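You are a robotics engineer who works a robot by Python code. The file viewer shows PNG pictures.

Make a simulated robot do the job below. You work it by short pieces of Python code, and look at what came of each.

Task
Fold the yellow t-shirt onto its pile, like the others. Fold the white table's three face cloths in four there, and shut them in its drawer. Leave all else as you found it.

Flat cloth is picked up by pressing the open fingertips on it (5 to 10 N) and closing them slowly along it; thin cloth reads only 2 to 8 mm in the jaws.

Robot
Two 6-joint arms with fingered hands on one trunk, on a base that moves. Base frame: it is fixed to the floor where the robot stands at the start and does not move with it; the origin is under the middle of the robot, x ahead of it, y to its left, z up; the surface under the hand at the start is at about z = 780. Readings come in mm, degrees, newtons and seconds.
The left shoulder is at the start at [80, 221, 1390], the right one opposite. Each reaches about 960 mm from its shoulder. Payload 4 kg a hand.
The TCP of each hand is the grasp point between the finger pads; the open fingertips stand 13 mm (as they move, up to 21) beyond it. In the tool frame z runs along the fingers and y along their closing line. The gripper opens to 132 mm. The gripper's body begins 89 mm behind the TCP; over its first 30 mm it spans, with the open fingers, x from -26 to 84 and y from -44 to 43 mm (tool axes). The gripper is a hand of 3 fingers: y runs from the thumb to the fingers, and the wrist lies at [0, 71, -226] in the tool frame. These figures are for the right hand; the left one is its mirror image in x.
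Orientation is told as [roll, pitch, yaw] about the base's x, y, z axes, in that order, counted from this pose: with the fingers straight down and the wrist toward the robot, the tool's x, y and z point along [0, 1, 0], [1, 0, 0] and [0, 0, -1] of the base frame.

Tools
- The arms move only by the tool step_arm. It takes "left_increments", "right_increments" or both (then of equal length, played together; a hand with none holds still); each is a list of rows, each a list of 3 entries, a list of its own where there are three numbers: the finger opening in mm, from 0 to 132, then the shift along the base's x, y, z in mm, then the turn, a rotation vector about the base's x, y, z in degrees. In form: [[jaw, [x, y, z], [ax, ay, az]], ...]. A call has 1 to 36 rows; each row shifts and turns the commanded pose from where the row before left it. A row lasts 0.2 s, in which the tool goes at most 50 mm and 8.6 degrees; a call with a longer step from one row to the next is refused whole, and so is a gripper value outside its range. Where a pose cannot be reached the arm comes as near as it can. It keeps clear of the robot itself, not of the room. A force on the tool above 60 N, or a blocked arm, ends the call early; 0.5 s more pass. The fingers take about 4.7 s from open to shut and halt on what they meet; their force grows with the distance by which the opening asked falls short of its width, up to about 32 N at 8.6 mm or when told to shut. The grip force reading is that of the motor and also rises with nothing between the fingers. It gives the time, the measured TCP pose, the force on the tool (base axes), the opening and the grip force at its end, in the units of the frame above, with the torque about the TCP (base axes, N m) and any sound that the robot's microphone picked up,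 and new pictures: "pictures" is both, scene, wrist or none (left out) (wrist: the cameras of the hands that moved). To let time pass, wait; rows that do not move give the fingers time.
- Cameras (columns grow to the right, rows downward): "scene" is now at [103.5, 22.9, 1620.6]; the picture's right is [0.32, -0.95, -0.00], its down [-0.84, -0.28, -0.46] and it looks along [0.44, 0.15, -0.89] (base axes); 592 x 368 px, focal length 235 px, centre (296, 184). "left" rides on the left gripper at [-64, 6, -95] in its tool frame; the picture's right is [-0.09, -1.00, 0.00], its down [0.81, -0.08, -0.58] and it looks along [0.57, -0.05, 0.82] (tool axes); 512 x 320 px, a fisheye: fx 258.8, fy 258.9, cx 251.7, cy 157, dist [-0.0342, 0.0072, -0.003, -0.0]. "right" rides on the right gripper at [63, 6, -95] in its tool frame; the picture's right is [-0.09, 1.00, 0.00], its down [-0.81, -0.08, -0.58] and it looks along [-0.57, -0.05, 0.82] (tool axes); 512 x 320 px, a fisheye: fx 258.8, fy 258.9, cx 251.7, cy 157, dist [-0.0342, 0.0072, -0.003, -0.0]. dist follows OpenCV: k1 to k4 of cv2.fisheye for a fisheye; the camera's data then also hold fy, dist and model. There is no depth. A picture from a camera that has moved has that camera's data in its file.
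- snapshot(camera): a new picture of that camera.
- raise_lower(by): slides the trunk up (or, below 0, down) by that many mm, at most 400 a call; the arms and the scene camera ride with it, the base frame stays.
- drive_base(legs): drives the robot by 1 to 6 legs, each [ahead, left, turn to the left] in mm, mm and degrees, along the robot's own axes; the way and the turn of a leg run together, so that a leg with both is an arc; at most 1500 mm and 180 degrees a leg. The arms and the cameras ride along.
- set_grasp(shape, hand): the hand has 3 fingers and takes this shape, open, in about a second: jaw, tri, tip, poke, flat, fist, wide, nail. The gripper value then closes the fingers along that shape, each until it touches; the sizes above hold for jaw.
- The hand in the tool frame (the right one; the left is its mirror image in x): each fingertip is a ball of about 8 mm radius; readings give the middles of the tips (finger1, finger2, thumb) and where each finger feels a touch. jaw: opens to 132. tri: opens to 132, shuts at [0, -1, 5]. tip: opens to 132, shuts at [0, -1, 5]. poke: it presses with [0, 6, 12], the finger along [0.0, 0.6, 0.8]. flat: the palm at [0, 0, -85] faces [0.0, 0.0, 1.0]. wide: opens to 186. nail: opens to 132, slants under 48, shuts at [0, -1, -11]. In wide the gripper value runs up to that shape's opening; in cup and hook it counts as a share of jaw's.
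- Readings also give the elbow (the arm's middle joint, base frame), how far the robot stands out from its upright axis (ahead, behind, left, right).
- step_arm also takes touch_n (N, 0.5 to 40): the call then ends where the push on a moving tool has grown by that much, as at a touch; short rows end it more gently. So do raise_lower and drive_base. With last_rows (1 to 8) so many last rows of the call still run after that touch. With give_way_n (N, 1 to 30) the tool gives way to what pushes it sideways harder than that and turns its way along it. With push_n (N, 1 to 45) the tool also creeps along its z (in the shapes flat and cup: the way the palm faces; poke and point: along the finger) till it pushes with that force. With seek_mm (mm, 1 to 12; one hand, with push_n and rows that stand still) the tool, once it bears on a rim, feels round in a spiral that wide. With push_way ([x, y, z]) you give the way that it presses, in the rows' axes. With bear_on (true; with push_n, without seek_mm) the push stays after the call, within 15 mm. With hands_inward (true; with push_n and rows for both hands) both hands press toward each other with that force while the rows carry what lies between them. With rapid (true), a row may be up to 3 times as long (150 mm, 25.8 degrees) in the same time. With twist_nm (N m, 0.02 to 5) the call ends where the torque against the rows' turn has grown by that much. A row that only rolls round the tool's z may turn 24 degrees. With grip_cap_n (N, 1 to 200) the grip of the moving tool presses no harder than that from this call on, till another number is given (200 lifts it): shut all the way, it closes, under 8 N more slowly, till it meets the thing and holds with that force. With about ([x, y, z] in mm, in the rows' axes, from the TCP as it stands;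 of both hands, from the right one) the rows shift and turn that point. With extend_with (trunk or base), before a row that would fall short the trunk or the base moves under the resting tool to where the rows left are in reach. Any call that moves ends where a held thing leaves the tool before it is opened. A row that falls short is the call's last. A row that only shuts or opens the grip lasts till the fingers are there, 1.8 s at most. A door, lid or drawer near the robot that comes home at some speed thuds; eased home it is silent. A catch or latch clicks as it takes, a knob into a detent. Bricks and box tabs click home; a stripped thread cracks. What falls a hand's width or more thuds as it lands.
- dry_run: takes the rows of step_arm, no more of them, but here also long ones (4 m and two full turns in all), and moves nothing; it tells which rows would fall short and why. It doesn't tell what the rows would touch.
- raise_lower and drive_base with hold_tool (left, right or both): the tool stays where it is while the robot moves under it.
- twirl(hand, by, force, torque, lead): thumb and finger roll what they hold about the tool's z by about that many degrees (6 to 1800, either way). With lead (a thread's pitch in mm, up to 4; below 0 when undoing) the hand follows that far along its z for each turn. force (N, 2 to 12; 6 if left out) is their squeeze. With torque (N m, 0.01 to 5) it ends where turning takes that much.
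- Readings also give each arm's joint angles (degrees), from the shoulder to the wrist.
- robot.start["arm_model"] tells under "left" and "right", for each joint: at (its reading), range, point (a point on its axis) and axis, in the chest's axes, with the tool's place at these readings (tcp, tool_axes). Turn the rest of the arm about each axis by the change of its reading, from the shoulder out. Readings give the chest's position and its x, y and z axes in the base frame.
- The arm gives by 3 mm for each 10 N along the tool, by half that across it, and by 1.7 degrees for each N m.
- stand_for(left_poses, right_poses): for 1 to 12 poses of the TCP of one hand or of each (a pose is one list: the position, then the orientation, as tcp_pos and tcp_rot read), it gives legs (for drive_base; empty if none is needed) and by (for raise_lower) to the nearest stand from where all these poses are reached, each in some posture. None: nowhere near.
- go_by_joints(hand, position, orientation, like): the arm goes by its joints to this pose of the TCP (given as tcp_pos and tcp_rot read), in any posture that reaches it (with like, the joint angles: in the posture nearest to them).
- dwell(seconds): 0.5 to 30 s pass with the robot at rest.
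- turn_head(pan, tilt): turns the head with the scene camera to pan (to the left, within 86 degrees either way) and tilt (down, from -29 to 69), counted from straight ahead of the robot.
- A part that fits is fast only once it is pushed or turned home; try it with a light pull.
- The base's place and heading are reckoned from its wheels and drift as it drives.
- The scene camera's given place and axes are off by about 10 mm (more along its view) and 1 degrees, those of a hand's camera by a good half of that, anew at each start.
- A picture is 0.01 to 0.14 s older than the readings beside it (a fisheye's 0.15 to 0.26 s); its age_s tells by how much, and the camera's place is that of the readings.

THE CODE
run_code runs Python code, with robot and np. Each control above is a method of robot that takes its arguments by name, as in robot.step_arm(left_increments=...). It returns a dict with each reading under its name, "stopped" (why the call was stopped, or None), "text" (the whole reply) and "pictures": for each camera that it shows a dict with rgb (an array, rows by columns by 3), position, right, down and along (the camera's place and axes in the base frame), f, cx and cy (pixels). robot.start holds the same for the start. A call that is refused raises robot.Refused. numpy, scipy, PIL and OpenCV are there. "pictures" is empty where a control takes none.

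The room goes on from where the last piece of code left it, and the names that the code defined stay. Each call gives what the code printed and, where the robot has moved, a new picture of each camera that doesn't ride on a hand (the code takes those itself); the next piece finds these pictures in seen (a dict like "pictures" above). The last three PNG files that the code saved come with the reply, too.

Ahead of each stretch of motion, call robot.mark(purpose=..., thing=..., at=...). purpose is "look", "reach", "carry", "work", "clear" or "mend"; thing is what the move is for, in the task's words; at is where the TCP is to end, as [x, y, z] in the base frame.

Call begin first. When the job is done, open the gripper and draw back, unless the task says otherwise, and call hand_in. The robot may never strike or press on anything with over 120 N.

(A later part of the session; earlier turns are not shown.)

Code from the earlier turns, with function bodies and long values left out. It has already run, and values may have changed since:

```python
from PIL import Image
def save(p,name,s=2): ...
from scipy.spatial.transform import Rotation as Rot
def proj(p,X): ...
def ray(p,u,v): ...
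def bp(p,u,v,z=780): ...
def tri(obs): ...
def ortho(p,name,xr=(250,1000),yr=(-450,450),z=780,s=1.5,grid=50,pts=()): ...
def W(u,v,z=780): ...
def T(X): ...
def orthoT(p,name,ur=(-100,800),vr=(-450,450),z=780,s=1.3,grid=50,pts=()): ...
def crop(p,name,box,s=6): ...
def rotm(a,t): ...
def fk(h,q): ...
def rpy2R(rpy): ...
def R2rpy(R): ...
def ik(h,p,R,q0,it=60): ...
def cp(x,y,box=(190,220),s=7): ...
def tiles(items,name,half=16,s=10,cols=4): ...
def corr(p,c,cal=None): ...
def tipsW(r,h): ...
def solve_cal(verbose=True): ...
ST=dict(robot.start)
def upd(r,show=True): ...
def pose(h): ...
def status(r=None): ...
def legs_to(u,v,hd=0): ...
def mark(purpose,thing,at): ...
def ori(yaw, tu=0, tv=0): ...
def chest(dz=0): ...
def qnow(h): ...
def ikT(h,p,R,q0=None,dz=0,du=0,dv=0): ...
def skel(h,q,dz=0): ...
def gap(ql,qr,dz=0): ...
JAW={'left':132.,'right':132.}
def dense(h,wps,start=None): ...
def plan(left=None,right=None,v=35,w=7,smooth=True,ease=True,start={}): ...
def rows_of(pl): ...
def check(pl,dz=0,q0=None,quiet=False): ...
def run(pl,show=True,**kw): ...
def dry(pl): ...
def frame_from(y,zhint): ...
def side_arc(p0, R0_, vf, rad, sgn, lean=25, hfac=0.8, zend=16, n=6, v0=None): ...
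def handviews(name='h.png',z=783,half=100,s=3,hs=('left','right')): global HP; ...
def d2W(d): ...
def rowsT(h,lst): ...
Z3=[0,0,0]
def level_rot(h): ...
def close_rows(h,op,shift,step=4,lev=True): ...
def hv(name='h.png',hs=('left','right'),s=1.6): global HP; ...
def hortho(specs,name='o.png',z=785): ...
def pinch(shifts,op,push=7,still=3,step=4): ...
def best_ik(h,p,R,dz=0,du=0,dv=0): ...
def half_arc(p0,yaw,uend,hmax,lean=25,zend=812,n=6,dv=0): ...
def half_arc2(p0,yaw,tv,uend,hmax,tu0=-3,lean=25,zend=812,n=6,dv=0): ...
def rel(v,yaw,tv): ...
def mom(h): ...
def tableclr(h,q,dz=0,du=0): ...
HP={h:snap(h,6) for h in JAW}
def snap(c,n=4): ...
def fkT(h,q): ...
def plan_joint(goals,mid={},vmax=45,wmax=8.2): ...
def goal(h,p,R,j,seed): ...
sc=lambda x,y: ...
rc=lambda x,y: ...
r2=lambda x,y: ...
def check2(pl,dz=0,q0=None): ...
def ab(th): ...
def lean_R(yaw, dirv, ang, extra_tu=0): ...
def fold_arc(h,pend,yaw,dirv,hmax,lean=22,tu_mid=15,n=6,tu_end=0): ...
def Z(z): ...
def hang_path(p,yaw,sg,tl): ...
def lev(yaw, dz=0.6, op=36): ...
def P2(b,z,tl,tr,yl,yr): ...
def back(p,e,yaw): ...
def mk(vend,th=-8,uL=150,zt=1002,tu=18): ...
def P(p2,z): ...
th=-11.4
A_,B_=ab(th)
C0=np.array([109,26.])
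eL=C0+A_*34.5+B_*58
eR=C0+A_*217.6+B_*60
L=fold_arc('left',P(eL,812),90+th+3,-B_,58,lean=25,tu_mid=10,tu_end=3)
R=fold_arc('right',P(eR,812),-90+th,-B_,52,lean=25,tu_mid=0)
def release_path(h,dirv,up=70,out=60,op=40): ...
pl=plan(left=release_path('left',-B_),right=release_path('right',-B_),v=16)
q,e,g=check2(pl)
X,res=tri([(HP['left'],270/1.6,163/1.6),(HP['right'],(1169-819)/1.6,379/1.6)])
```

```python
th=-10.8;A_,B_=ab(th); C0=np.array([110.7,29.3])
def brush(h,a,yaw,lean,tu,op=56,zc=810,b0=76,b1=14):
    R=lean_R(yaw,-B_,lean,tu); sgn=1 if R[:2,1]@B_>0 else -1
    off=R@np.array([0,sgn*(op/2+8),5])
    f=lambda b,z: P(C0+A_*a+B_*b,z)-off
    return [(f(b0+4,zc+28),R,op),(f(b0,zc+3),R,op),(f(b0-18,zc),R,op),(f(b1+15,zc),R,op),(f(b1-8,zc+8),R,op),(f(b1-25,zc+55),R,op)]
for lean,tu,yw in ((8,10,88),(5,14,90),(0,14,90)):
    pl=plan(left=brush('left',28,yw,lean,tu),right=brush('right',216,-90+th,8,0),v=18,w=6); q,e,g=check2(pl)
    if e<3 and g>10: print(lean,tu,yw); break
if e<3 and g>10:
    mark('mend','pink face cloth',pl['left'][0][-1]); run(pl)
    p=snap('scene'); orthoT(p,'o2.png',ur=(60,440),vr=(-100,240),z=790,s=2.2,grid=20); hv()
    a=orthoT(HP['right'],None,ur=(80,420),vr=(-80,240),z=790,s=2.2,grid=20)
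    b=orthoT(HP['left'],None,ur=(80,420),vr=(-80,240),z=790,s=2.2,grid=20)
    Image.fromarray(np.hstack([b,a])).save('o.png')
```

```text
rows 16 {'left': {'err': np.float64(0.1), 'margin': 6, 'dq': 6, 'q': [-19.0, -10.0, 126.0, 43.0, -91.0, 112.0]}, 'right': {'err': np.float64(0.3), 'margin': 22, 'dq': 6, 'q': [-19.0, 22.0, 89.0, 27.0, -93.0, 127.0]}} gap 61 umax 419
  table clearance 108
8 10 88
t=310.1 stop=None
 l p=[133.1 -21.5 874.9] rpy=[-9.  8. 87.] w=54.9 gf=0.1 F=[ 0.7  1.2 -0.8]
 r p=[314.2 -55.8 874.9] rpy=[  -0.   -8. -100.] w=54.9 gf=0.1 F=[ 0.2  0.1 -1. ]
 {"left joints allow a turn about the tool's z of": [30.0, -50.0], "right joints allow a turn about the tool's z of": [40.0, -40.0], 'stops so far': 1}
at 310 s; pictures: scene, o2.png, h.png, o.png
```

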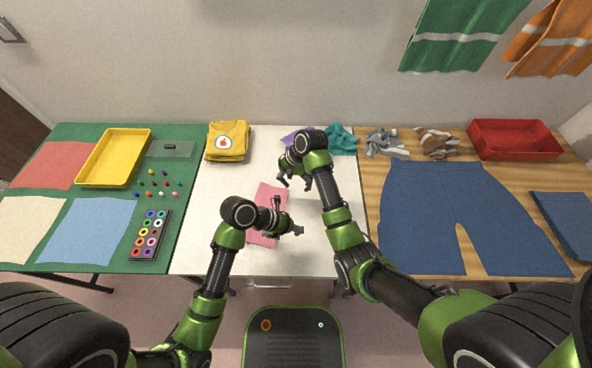

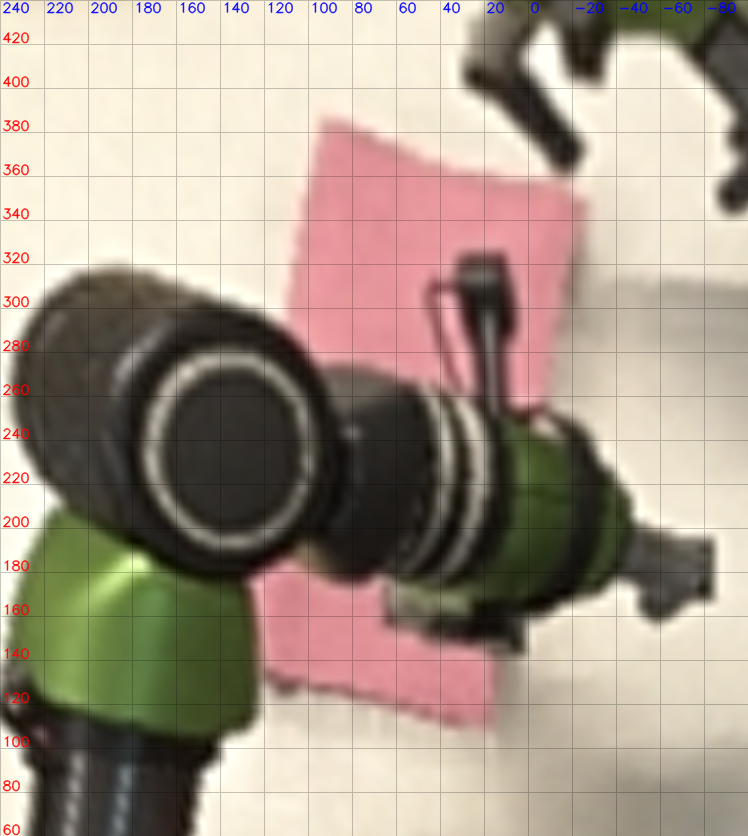

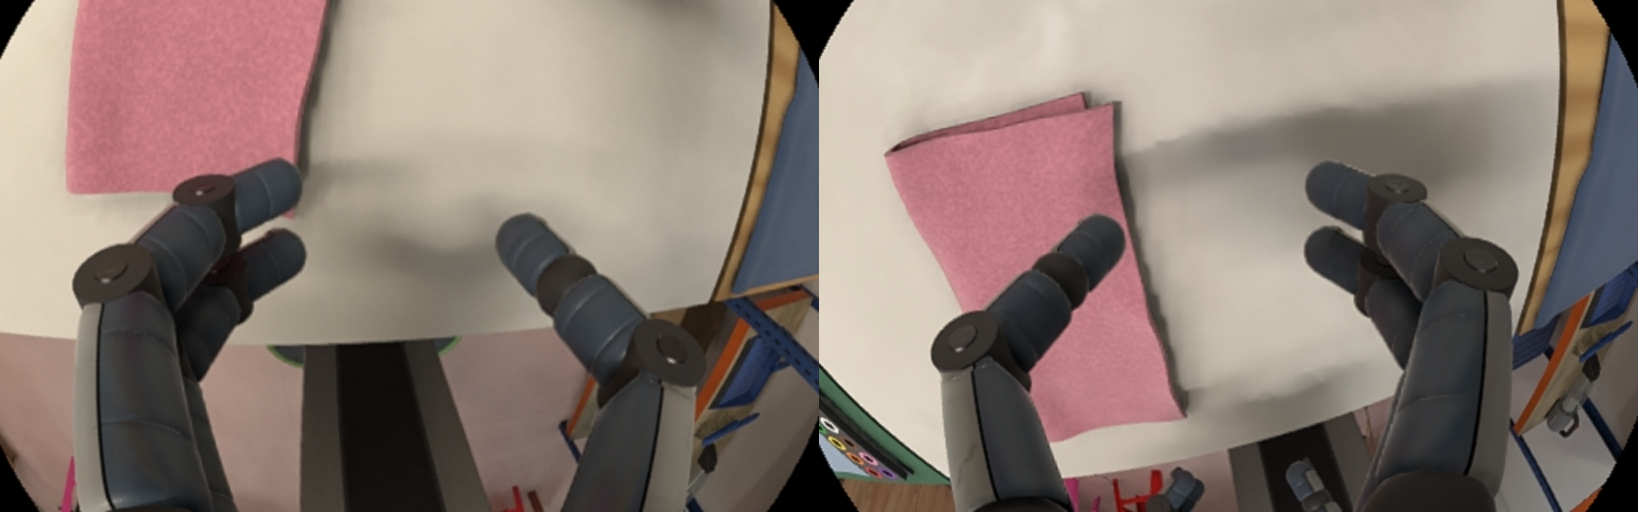

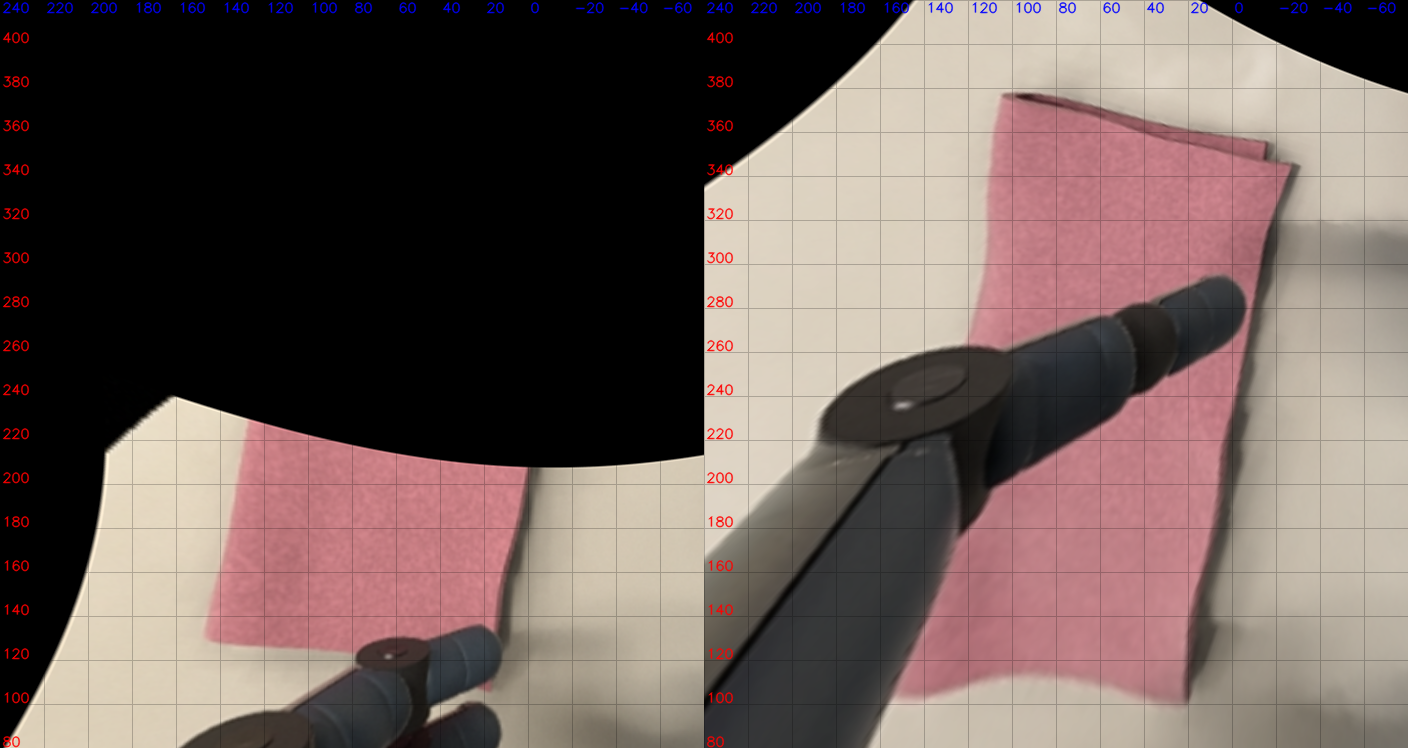

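```python
th=-10.5;A_,B_=ab(th); Fm=np.array([365,34.]); Nm=np.array([122,77.])
print([ (j['range']) for j in robot.start['arm_model']['left']['joints']] if 'joints' in robot.start['arm_model']['left'] else robot.start['arm_model']['left'].keys())
for yaw in (150,155,160,165,170):
    for nm,pos,R in (('pick',P(Fm-A_*36,798),lev(yaw)),('mid',P(Fm-A_*120,860),ori(yaw)),('end',P(Nm+A_*65,815),ori(yaw)),('end+',P(Nm+A_*65,815),ori(yaw,20)),('end-',P(Nm-A_*20,830),ori(yaw,-8))):
        q0=qnow('left')
        for y in np.linspace(90,yaw,8): q0,e,mg=ikT('left',pos,Rot.from_euler('z',y-yaw,degrees=True).as_matrix()@R,q0,0)
        print(yaw,nm,q0.round(),round(e,1),round(mg))
```

```text
dict_keys(['at', 'range', 'point', 'axis', 'slides', 'tcp', 'tool_axes'])
150 pick [-13.  13.  89.  12. -66. 161.] 0.0 11
150 mid [-13.   1. 114.  12. -77. 164.] 0.0 8
150 end [-14. -10. 117.  12. -69. 163.] 0.0 9
150 end+ [-18. -22. 121.   7. -42. 161.] 0.0 11
150 end- [-13. -18. 128.  13. -79. 165.] 0.0 7
155 pick [-14.  13.  89.   8. -65. 167.] 0.0 5
155 mid [-14.   1. 114.   8. -76. 169.] 0.0 3
155 end [-15. -10. 118.   7. -68. 169.] 0.0 3
155 end+ [-19. -22. 121.   0. -41. 170.] 0.0 2
155 end- [-15. -18. 128.   9. -78. 171.] 0.0 1
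160 pick [-15.  13.  89.   4. -64. 172.] 4.1 0
160 mid [-15.   1. 114.   4. -75. 172.] 9.8 0
160 end [-16. -10. 118.   3. -68. 172.] 12.1 0
160 end+ [-21. -22. 121.  -7. -40. 172.] 30.3 0
160 end- [-16. -18. 128.   5. -78. 172.] 16.6 0
165 pick [-15.  13.  89.   1. -64. 172.] 27.7 0
165 mid [-16.   1. 114.  -0. -75. 172.] 31.2 0
165 end [-17. -10. 118.  -1. -68. 172.] 36.4 0
165 end+ [-22. -22. 121. -13. -41. 172.] 67.5 0
165 end- [-17. -18. 128.   1. -78. 172.] 39.1 0
170 pick [-16.  13.  89.  -3. -64. 172.] 51.4 0
170 mid [-17.   1. 114.  -4. -75. 172.] 52.6 0
170 end [-19. -10. 118.  -5. -68. 172.] 60.6 0
170 end+ [-24. -21. 121. -20. -44. 172.] 103.0 0
170 end- [-19. -18. 128.  -3. -78. 172.] 61.5 0
at 310 s; pictures: none, as the robot has not moved
```

```python
print(robot.start['arm_model']['right']['range'], chest(0) if 'chest' in globals() else '')
def reachyaw(h,pos,R,yaw,y0,dz=0):
    q0=qnow(h)
    for y in np.linspace(y0,yaw,10): q0,e,mg=ikT(h,np.array(pos,float),Rot.from_euler('z',y-yaw,degrees=True).as_matrix()@R,q0,dz)
    return q0,e,mg
for h,y0 in (('right',-100),('left',87)):
  for dz in (0,100,200):
    for yaw in (-10,):
        for nm,pos,R in (('pickF',P(Fm-A_*36,798),lev(yaw)),('mid',P(Fm-A_*120,860),ori(yaw)),('endN',P(Nm+A_*65,815),ori(yaw)),('endN+',P(Nm+A_*65,815),ori(yaw,20)),('pickN',P(Nm+A_*36,798),lev(yaw))):
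            q0,e,mg=reachyaw(h,pos,R,yaw,y0,dz); print(h,dz,yaw,nm,q0.round(),round(e,1),round(mg))
```

```text
[[-107.0, 107.0], [-66.0, 124.0], [0.0, 0.0], [2.0, 147.0], [-164.0, 164.0], [-115.0, 115.0], [-172.0, 172.0]] (array([ 103.8,  158.2, 1349.7]), array([[ 9.532e-01,  3.022e-01,  2.100e-03],
       [-3.022e-01,  9.532e-01, -3.000e-04],
       [-2.100e-03, -3.000e-04,  1.000e+00]]))
right 0 -10 pickF [ -27.   50.   27.   24. -107.   39.] 0.1 8
right 0 -10 mid [ -32.   33.   68.   34. -115.   58.] 69.6 0
right 0 -10 endN [ -36.   25.   74.   35. -115.   60.] 45.0 0
right 0 -10 endN+ [ -42.   15.   90.   20. -114.   59.] 0.0 1
right 0 -10 pickN [ -39.   20.   78.   33. -115.   62.] 28.8 0
right 100 -10 pickF [-27.  48.  18.  22. -94.  34.] 38.2 16
right 100 -10 mid [ -32.   35.   49.   28. -112.   47.] 0.0 3
right 100 -10 endN [ -36.   27.   54.   30. -108.   50.] 0.0 7
right 100 -10 endN+ [-42.  15.  74.  18. -98.  53.] 0.0 17
right 100 -10 pickN [ -39.   23.   58.   29. -105.   52.] 0.0 10
right 200 -10 pickF [-27.  48.   3.  21. -78.  29.] 88.1 1
right 200 -10 mid [-32.  42.  18.  25. -91.  36.] 20.0 16
right 200 -10 endN [-36.  45.   2.  28. -77.  33.] 15.8 0
right 200 -10 endN+ [-42.  21.  47.  18. -79.  47.] 0.0 36
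right 200 -10 pickN [-40.  36.  17.  28. -80.  39.] 11.4 15
left 0 -10 pickF [ -15.   34.   57.    3. -115.    5.] 77.0 0
left 0 -10 mid [ -14.   22.   97.    6. -115.    9.] 237.3 0
left 0 -10 endN [ -15.   11.  102.    6. -115.    9.] 205.8 0
left 0 -10 endN+ [ -19.   -0.  111.   -0. -115.   10.] 87.4 0
left 0 -10 pickN [ -16.    5.  105.    6. -115.    9.] 178.8 0
left 100 -10 pickF [-15.  48.  12.   2. -98.   3.] 1.5 10
left 100 -10 mid [ -15.   21.   73.    4. -115.    6.] 101.7 0
left 100 -10 endN [ -16.   11.   79.    4. -115.    7.] 77.1 0
left 100 -10 endN+ [ -19.   -2.   94.   -0. -113.   10.] 0.0 2
left 100 -10 pickN [ -17.    5.   83.    4. -115.    7.] 57.7 0
left 200 -10 pickF [-15.  45.   6.   2. -85.   3.] 55.8 4
left 200 -10 mid [ -15.   26.   46.    3. -112.    4.] 0.0 3
left 200 -10 endN [ -16.   17.   52.    4. -108.    5.] 0.0 7
left 200 -10 endN+ [-19.   2.  73.   0. -95.  10.] 0.0 20
left 200 -10 pickN [ -17.   11.   57.    4. -106.    5.] 0.0 9
at 310 s; pictures: none, as the robot has not moved
```

```python
c=Nm+A_*135+B_*(-6)
L=[(P(c+[-45,-25],872),ori(120,4),75),(P(c,838),lev(150,dz=0,op=90),90),(P(c,806),lev(150,dz=0,op=90),90)]
R=[(P([310,-150],900),ori(-100,2),44),(P([290,-260],920),ori(-100,5),36),(P([285,-290],925),ori(-100,5),36)]
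pl=plan(left=L,right=R,v=35,w=7); q,e,g=check2(pl)
if e<3 and g>10:
    mark('reach','pink face cloth',P(c,800)); run(pl)
    r=upd(robot.step_arm(left_increments=rowsT('left',[(90,Z3,Z3)]*3),push_n=6)); print(mom('left'),[T(x).round(1) for x in tipsW(ST,'left')], ST.get('left_touch'))
    handviews('h.png',z=790,half=130,s=2.6,hs=('left',))
```

```text
rows 13 {'left': {'err': np.float64(0.3), 'margin': 8, 'dq': 6, 'q': [-15.0, 1.0, 105.0, 11.0, -68.0, 163.0]}, 'right': {'err': np.float64(0.3), 'margin': 3, 'dq': 3, 'q': [13.0, 14.0, 109.0, 45.0, -112.0, 108.0]}} gap 70 umax 401
  table clearance 97
t=313.1 stop=None
 l p=[254.   45.4 806.3] rpy=[ -0.  -1. 150.] w=90.3 gf=0.0 F=[0.3 0.3 0.8]
 r p=[ 284.7 -290.4  924.8] rpy=[   5.    1. -100.] w=35.3 gf=0.1 F=[ 0.  0. -1.]
 {"left joints allow a turn about the tool's z of": [90.0, 0.0], "right joints allow a turn about the tool's z of": [70.0, 0.0], 'stops so far': 1}
t=314.2 stop=None
 l p=[254.   45.5 802.4] rpy=[ -0.  -1. 150.] w=90.3 gf=0.1 F=[0.2 0.6 1.6]
 r p=[ 284.8 -290.5  924.9] rpy=[   5.    1. -100.] w=35.3 gf=0.1 F=[-0.   0.1 -1. ]
 {'left_mean force': [0.29, 0.18, 1.0], 'right_mean force': [0.14, 0.38, -0.85], "left joints allow a turn about the tool's z of": [90.0, 0.0], 'stops so far': 1}
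[-0.04  0.04  0.02] [array([214.4,  82.3, 796.5]), array([201.6,  61.9, 798. ]), array([300.5,  18.6, 797.4])] None
at 314 s; pictures: scene, h.png
```

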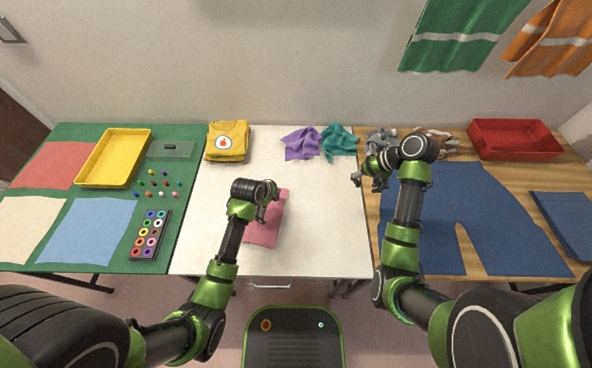

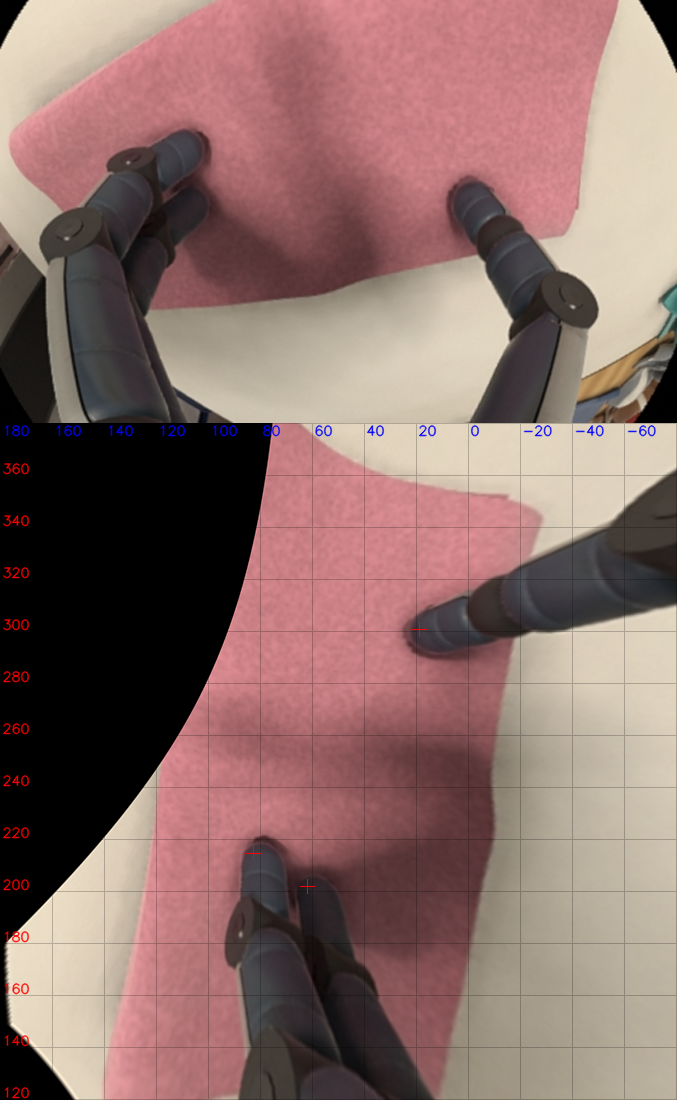

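```python
def slide_rows(h,op,d,rot,n,still=3,lev0=Z3):
    wt=np.ones(n); wt[[0,-1]]=.4; wt[[1,-2]]=.8; wt/=wt.sum()
    return rowsT(h,[(op,Z3,lev0)]+[(op,Z3,Z3)]*(still-1)+[(op,np.r_[np.array(d)*w,0],np.array([0,0,rot*w])) for w in wt])
mark('carry','pink face cloth',(250,260,800))
r=upd(robot.step_arm(left_increments=slide_rows('left',90,(-4,214),5,10,still=4),push_n=6)); print(mom('left'))
p=snap('scene'); orthoT(p,'o2.png',ur=(40,500),vr=(60,420),z=790,s=2.0,grid=20)
handviews('h.png',z=790,half=150,s=2.4,hs=('left',))
```

```text
t=317.6 stop=None
 l p=[249.6 258.5 799.5] rpy=[  0.  -1. 155.] w=91.0 gf=0.0 F=[ 0.3 -2.3  6.4]
 r p=[ 284.6 -290.8  925. ] rpy=[   5.    1. -100.] w=35.3 gf=0.0 F=[-0.2  0.6 -1.1]
 {"left joints allow a turn about the tool's z of": [70.0, -30.0], 'stops so far': 1}
[ 0.05 -0.    0.03]
at 318 s; pictures: scene, o2.png, h.png
```

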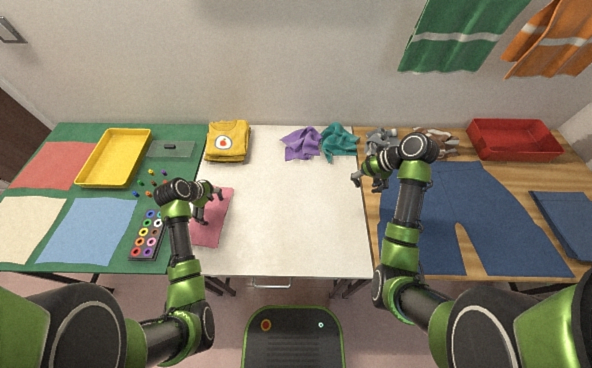

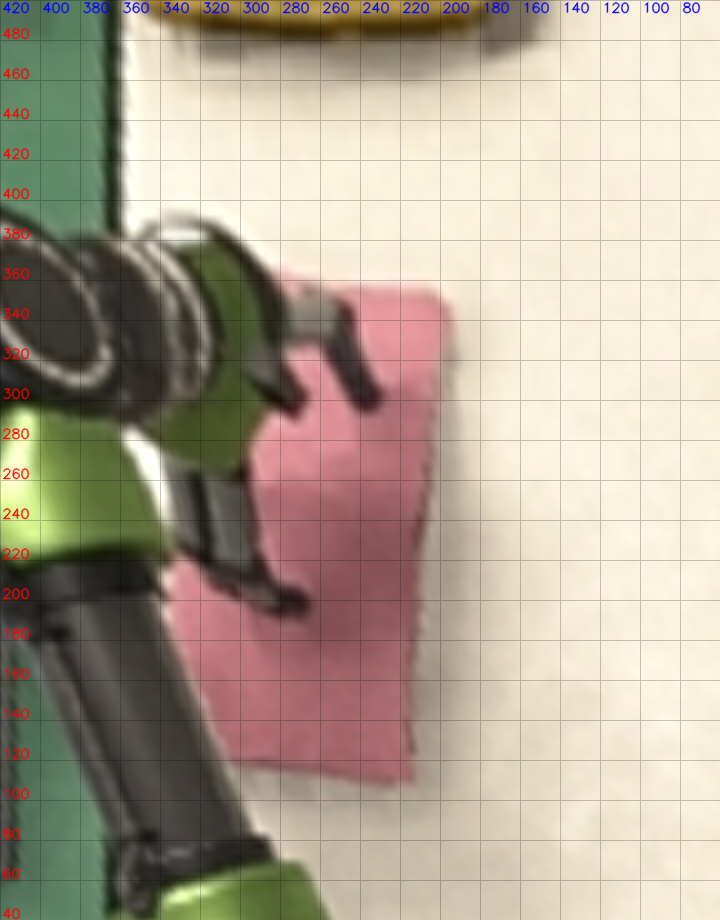

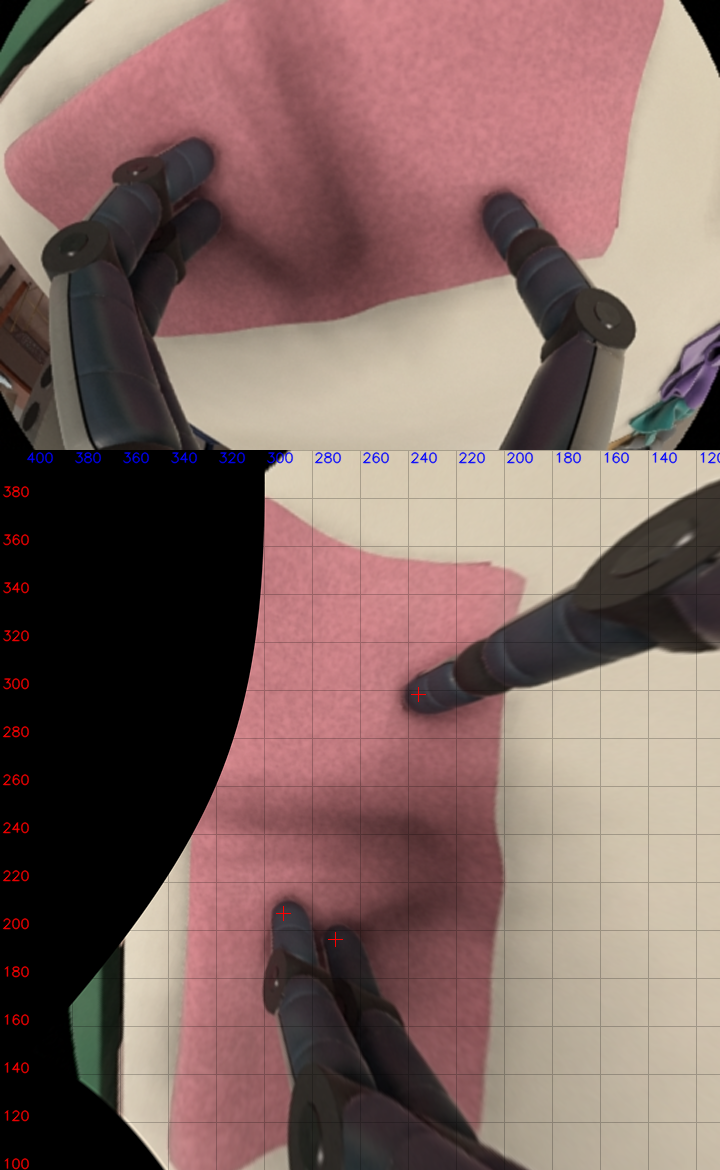

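```python
th=-4.5;A_,B_=ab(th); JAW['left']=90.
p0=pose('left')[0]; tgt=np.array([319,262.])
L=[(p0+[3,0,16],None,84),(P((p0[:2]+tgt)/2+[8,0],828),ori(167),64),(P(tgt,818),lev(180+th,op=48),48),(P(tgt,806),lev(180+th,op=48),48)]
pl=plan(left=L,v=22,w=6); q,e,g=check2(pl)
if e<3 and g>10:
    mark('reach','pink face cloth',P(tgt,800)); run(pl)
    handviews('h.png',z=791,half=110,s=3.2,hs=('left',)); print([T(x).round(1) for x in tipsW(ST,'left')])
```

```text
rows 10 {'left': {'err': np.float64(0.1), 'margin': 10, 'dq': 4, 'q': [12.0, 10.0, 94.0, 11.0, -67.0, 162.0]}} gap 312 umax 359
  table clearance 97
t=320.1 stop=None
 l p=[319.1 263.1 803.9] rpy=[ -0.  -2. 176.] w=47.9 gf=0.1 F=[-0.1 -0.6  1.4]
 r p=[ 284.8 -290.2  925. ] rpy=[   5.    1. -100.] w=35.3 gf=0.0 F=[ 0.3  0.4 -0.6]
 {"left joints allow a turn about the tool's z of": [90.0, 0.0], 'stops so far': 1}
[array([289.4, 277.2, 799.2]), array([286.4, 253.2, 799.6]), array([351.8, 260.6, 799.1])]
at 320 s; pictures: scene, h.png
```

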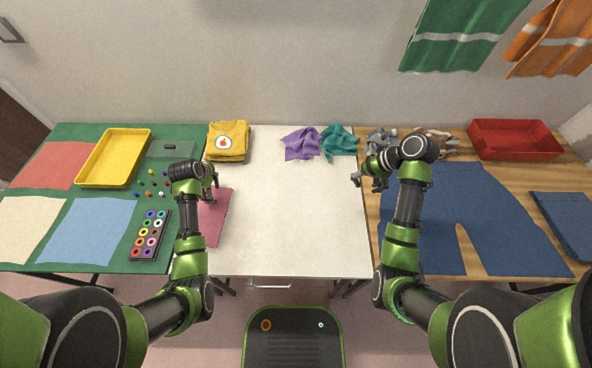

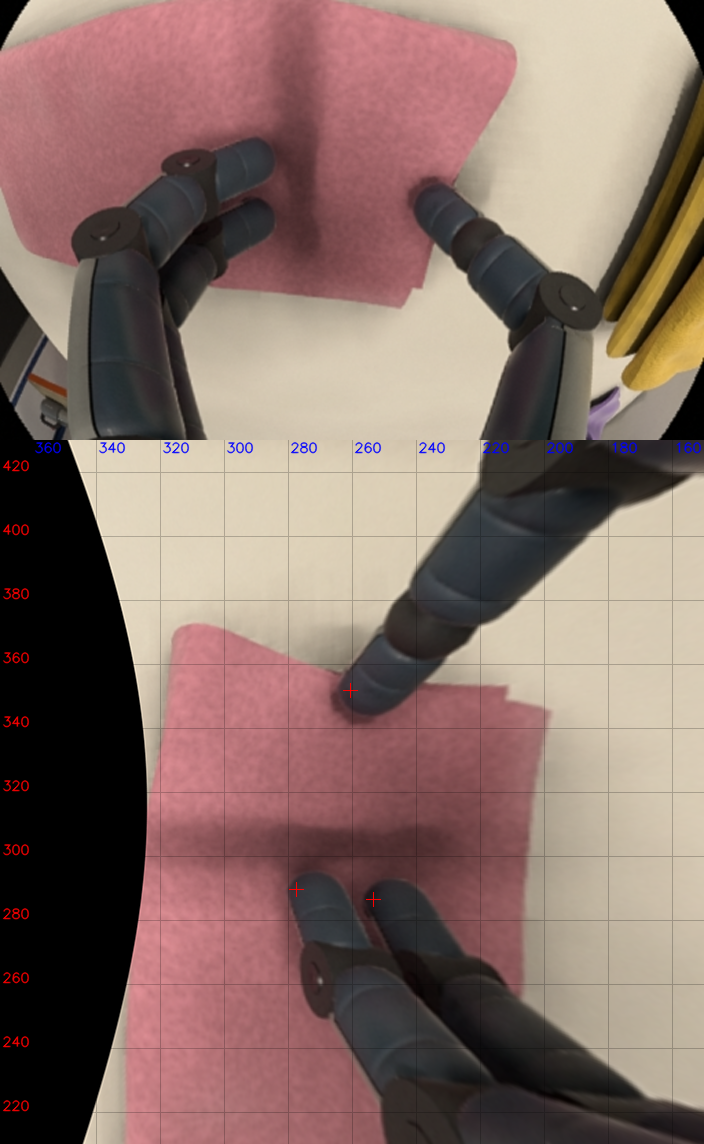

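```python
mark('reach','pink face cloth',(300,264,798))
rows=rowsT('left',[(48,np.r_[-A_*2.5,0],Z3)]+[(48,Z3,Z3)]*4)+close_rows('left',48,-A_*17,4,lev=False)
r=upd(robot.step_arm(left_increments=rows,push_n=8)); JAW['left']=0.
handviews('h.png',z=791,half=110,s=3.2,hs=('left',)); print(ST['left_fingertips'])
p=snap('scene'); orthoT(p,'o2.png',ur=(40,500),vr=(60,420),z=790,s=2.0,grid=20)
```

```text
t=324.2 stop=None
 l p=[300.9 263.9 796.3] rpy=[ -0.  -2. 176.] w=18.2 gf=31.4 F=[ 2.  -0.5  7.8]
 r p=[ 284.7 -290.6  924.9] rpy=[   5.    1. -100.] w=35.3 gf=0.1 F=[ 0.1  0.4 -0.6]
 {'left_mean force': [1.66, -1.04, 7.67], 'right_mean force': [0.04, 0.39, -0.62], "left joints allow a turn about the tool's z of": [90.0, -10.0], 'stops so far': 1}
[[-12.2, 11.4, 2.8], [12.8, 9.9, 2.1], [-0.6, -9.6, 0.0]]
at 324 s; pictures: scene, h.png, o2.png
```

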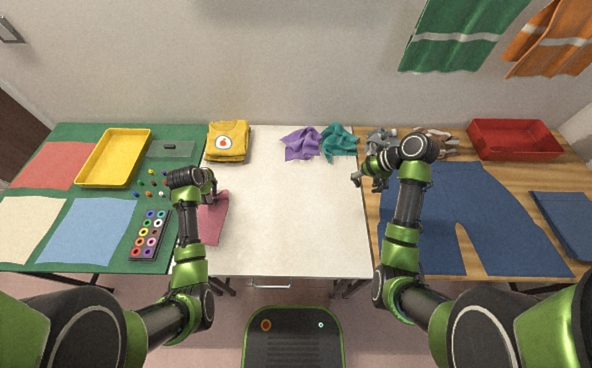

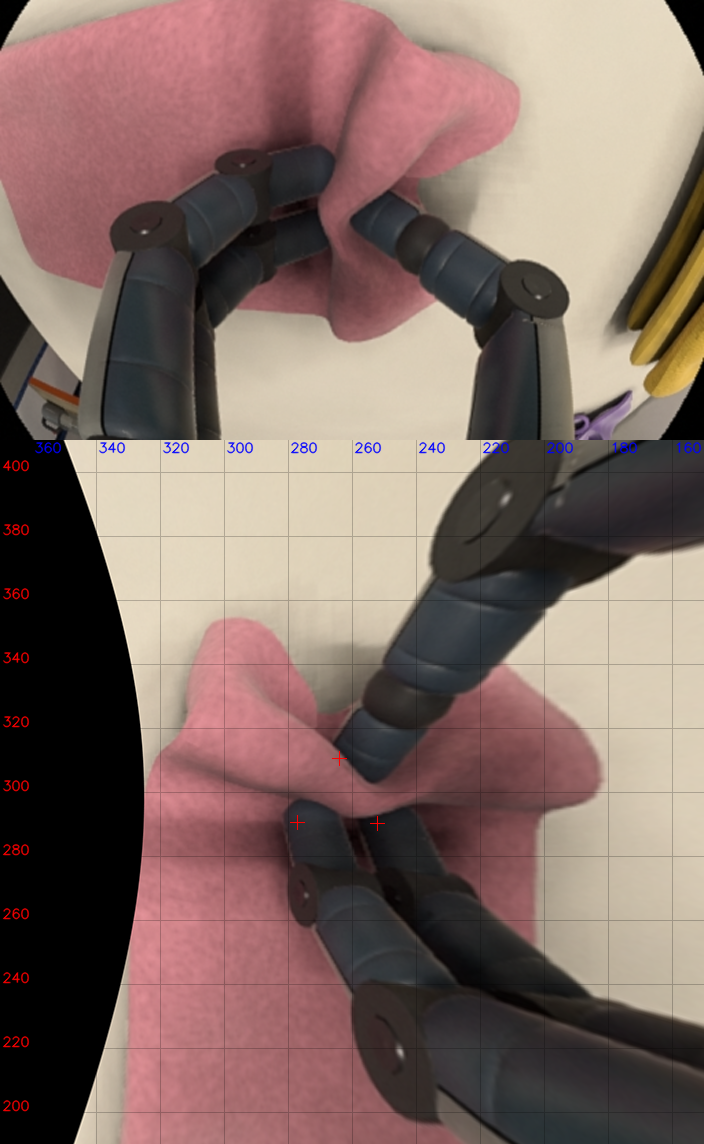

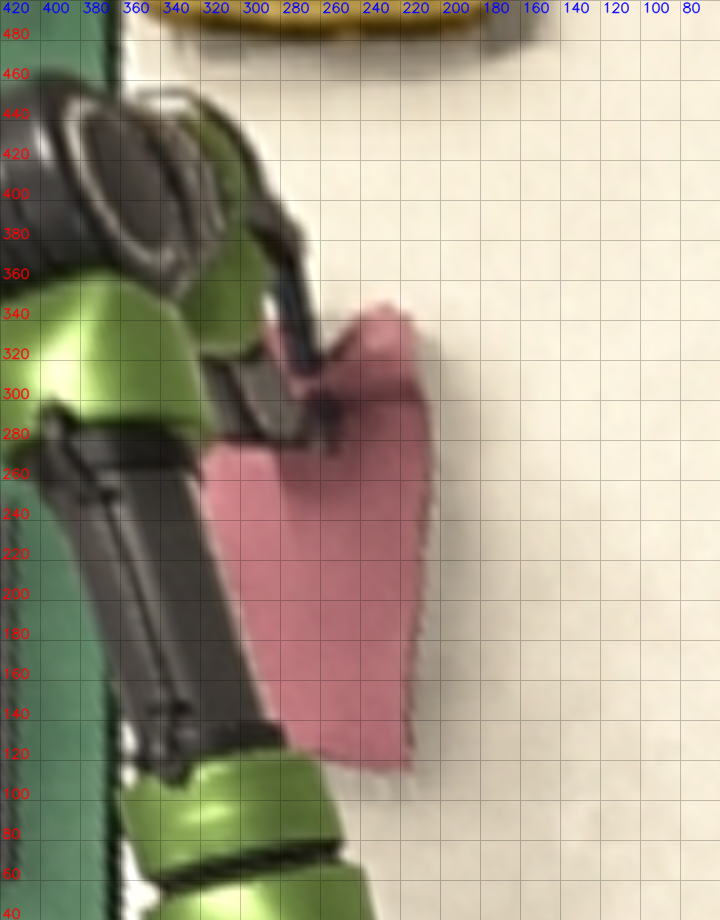

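```python
Nm=np.array([122,276.]); e2=Nm+A_*74
print(e2, pose('left')[0])
L=fold_arc('left',P(e2,824),180+th,-A_,58,lean=20,tu_mid=0)
pl=plan(left=L,v=18,w=5); q,e,g=check2(pl)
if e<3 and g>10:
    mark('work','pink face cloth',P(e2,824)); run(pl)
    handviews('h.png',z=791,half=110,s=3.2,hs=('left',))
    p=snap('scene'); orthoT(p,'o2.png',ur=(40,400),vr=(100,420),z=790,s=2.4,grid=20)
    HP['right']=snap('right'); save(HP['right'],'r.png',2)
```

```text
[195.7718827  270.19402692] [300.90750033 263.91765051 796.3       ]
rows 12 {'left': {'err': np.float64(0.2), 'margin': 10, 'dq': 5, 'q': [25.0, -19.0, 120.0, 35.0, -50.0, 140.0]}} gap 311 umax 340
  table clearance 94
t=327.1 stop=None
 l p=[194.1 271.  821. ] rpy=[ -0.  20. 175.] w=15.0 gf=32.1 F=[-0.7 -0.8  1.4]
 r p=[ 284.9 -290.4  925. ] rpy=[   5.    1. -100.] w=35.3 gf=0.1 F=[-0.1  0.3 -0.6]
 {"left joints allow a turn about the tool's z of": [90.0, -20.0], 'stops so far': 1}
at 327 s; pictures: scene, h.png, o2.png, r.png
```

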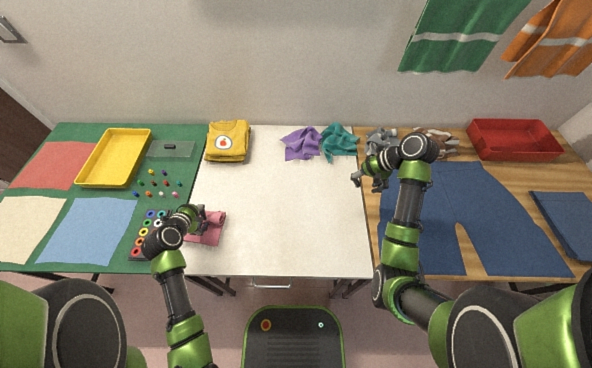

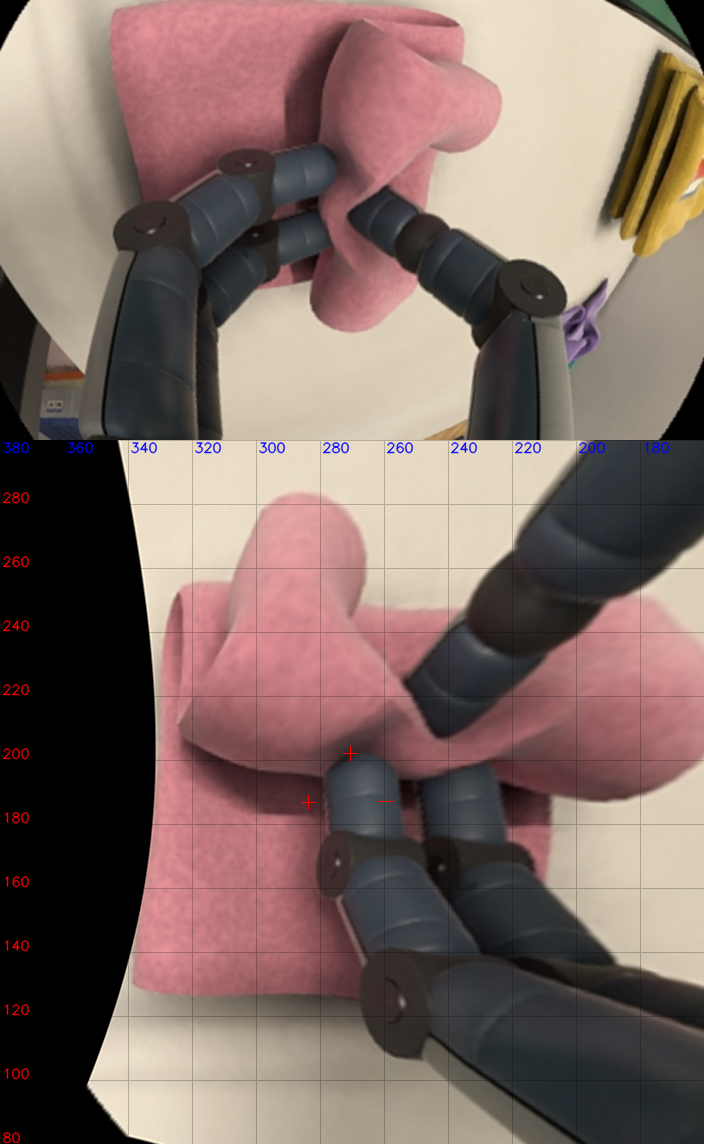

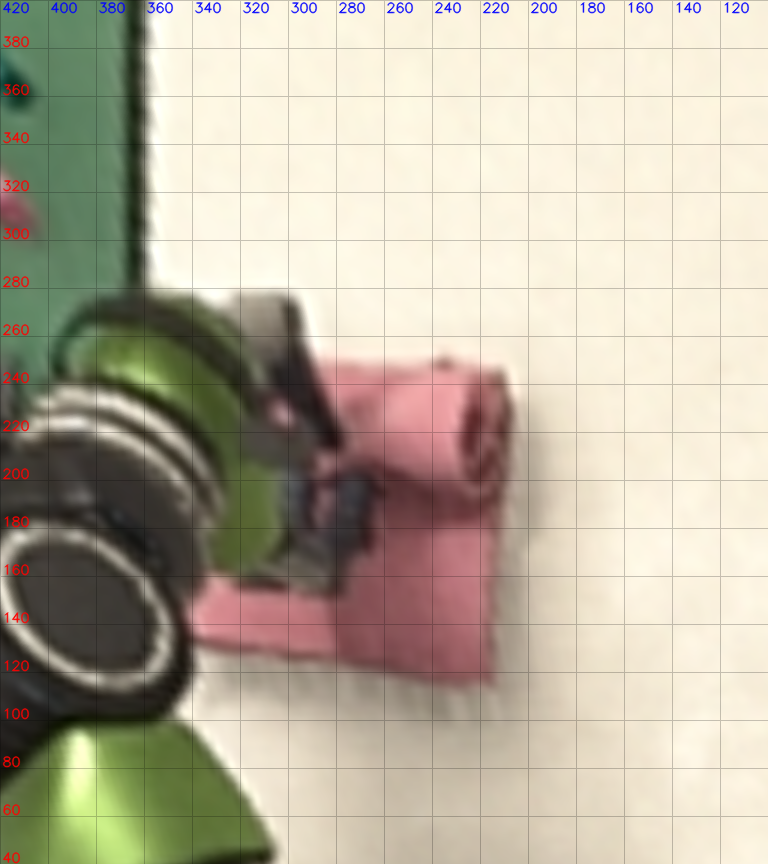

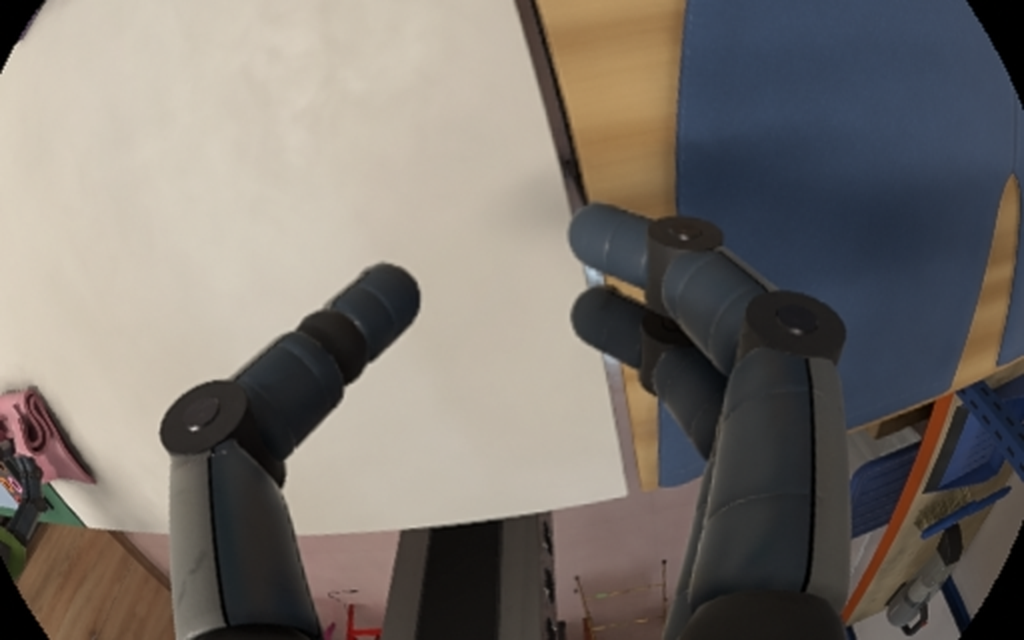

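```python
def sweep_release(h,dirv,yaw,lean0,w0,dist=72,zc=None,op=60,lean1=-8,tu=0,up=45):
    # outer tip (on the fold's side) travels level along dirv while the jaw opens and the hand comes upright
    p0,R_0=pose(h); d=np.r_[dirv,0]; sgn=1 if R_0[:,1]@d<0 else -1
    offs=lambda R,j: R@np.array([0,sgn*(j/2+8),5])
    t0=p0+offs(R_0,max(w0-10,0)); zc=t0[2] if zc is None else zc; w=[]
    for s,dz,j,f in ((2,0,w0+6,.1),(8,.5,w0+22,.35),(22,1,op-8,.7),(42,1,op,1),(dist-8,1,op,1)):
        R=lean_R(yaw,-np.array(dirv),lean0+(lean1-lean0)*f,tu); t=t0+d*s; t[2]=t0[2]+(zc-t0[2])*dz; w.append((t-offs(R,j),R,j))
    w.append((w[-1][0]+d*16+Z(10),R,op)); w.append((w[-1][0]+d*10+Z(up),R,op)); return w
JAW['left']=15.
L=sweep_release('left',-A_,180+th,20,15,dist=70,zc=824)
for x in L: print(x[0].round(),x[2])
pl=plan(left=L,v=18,w=5); q,e,g=check2(pl)
if e<3 and g>10:
    mark('clear','pink face cloth',L[-1][0]); run(pl)
    handviews('h.png',z=798,half=130,s=2.8,hs=('left',))
    p=snap('scene'); orthoT(p,'o2.png',ur=(40,400),vr=(100,420),z=798,s=2.4,grid=20)
    HP['right']=snap('right'); crop(HP['right'],'r.png',(0,150,100,280),6)
```

```text
[185. 272. 819.] 21
[171. 273. 822.] 37
[150. 274. 829.] 52
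[127. 276. 834.] 60
[107. 278. 834.] 60
[ 91. 279. 844.] 60
[ 81. 280. 889.] 60
rows 15 {'left': {'err': np.float64(0.3), 'margin': 10, 'dq': 6, 'q': [26.0, -16.0, 137.0, 16.0, -93.0, 153.0]}} gap 310 umax 191
  table clearance 104
t=330.6 stop=None
 l p=[ 80.6 279.5 889.8] rpy=[ -0.  -8. 176.] w=58.8 gf=0.1 F=[-0.2 -0.2  0.4]
 r p=[ 284.8 -290.3  925. ] rpy=[   5.    1. -100.] w=35.3 gf=0.0 F=[ 0.4  0.6 -0.6]
 {"left joints allow a turn about the tool's z of": [40.0, -20.0], 'stops so far': 1}
at 331 s; pictures: scene, h.png, o2.png, r.png
```

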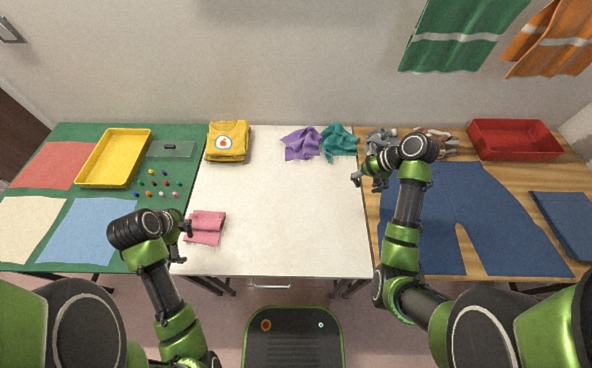

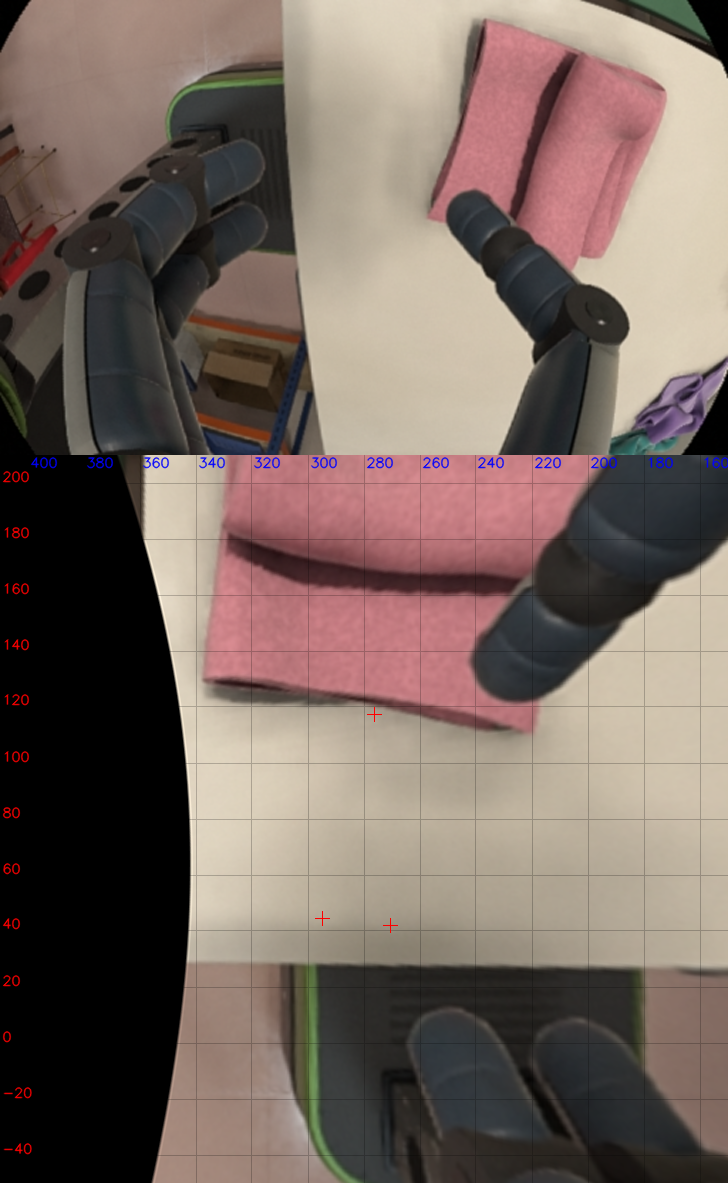

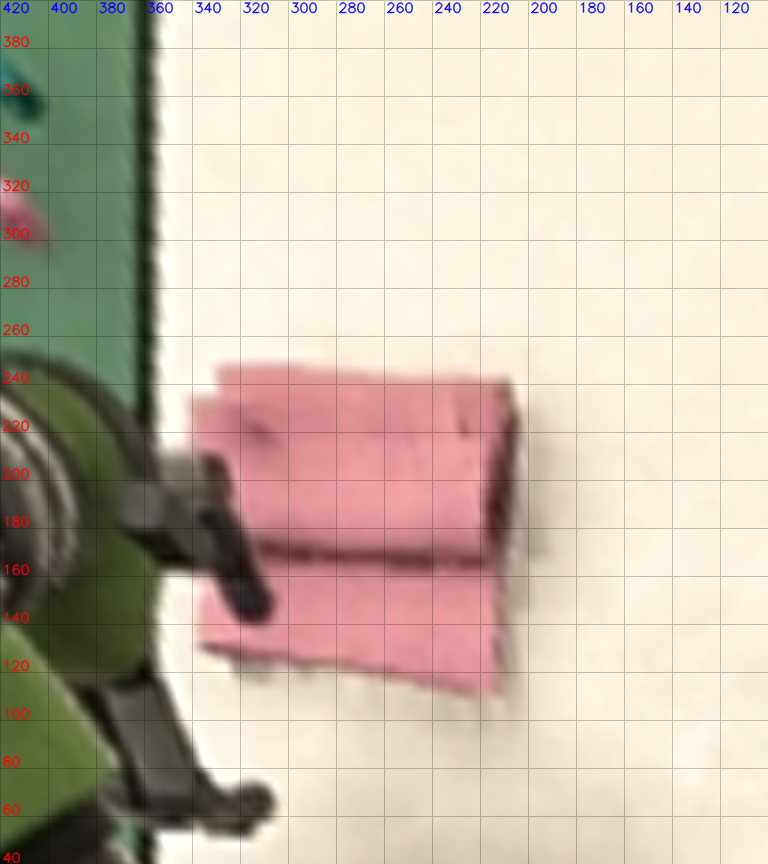

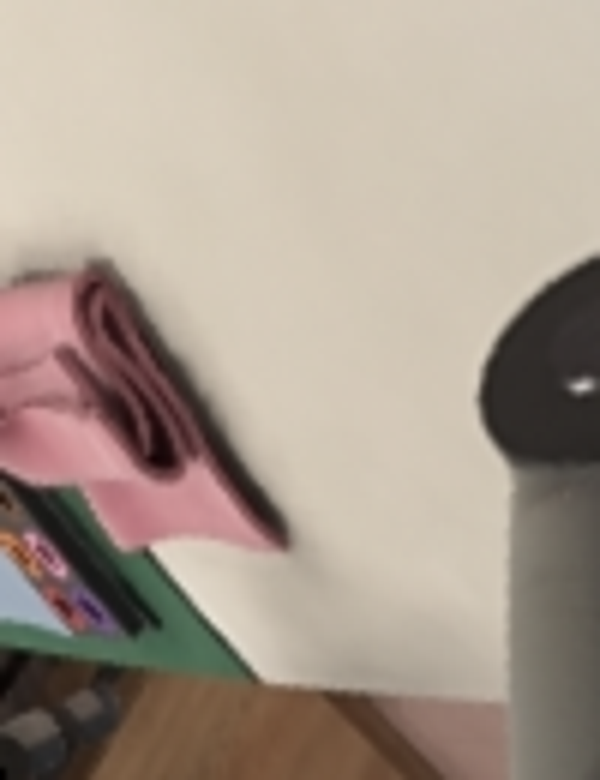

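```python
crop(HP['left'],'a.png',(285,0,485,200),5); crop(p,'b.png',(170,195,240,260),14)
print(T(HP['left']['position']),T(HP['right']['position']),T(p['position']))
```

```text
[ 93.66439061 339.30511864 983.32333947] [ 339.28359765 -310.06606602 1032.01884877] [-142.65720352  -53.90108624 1597.09852055]
at 331 s; pictures: a.png, b.png
```

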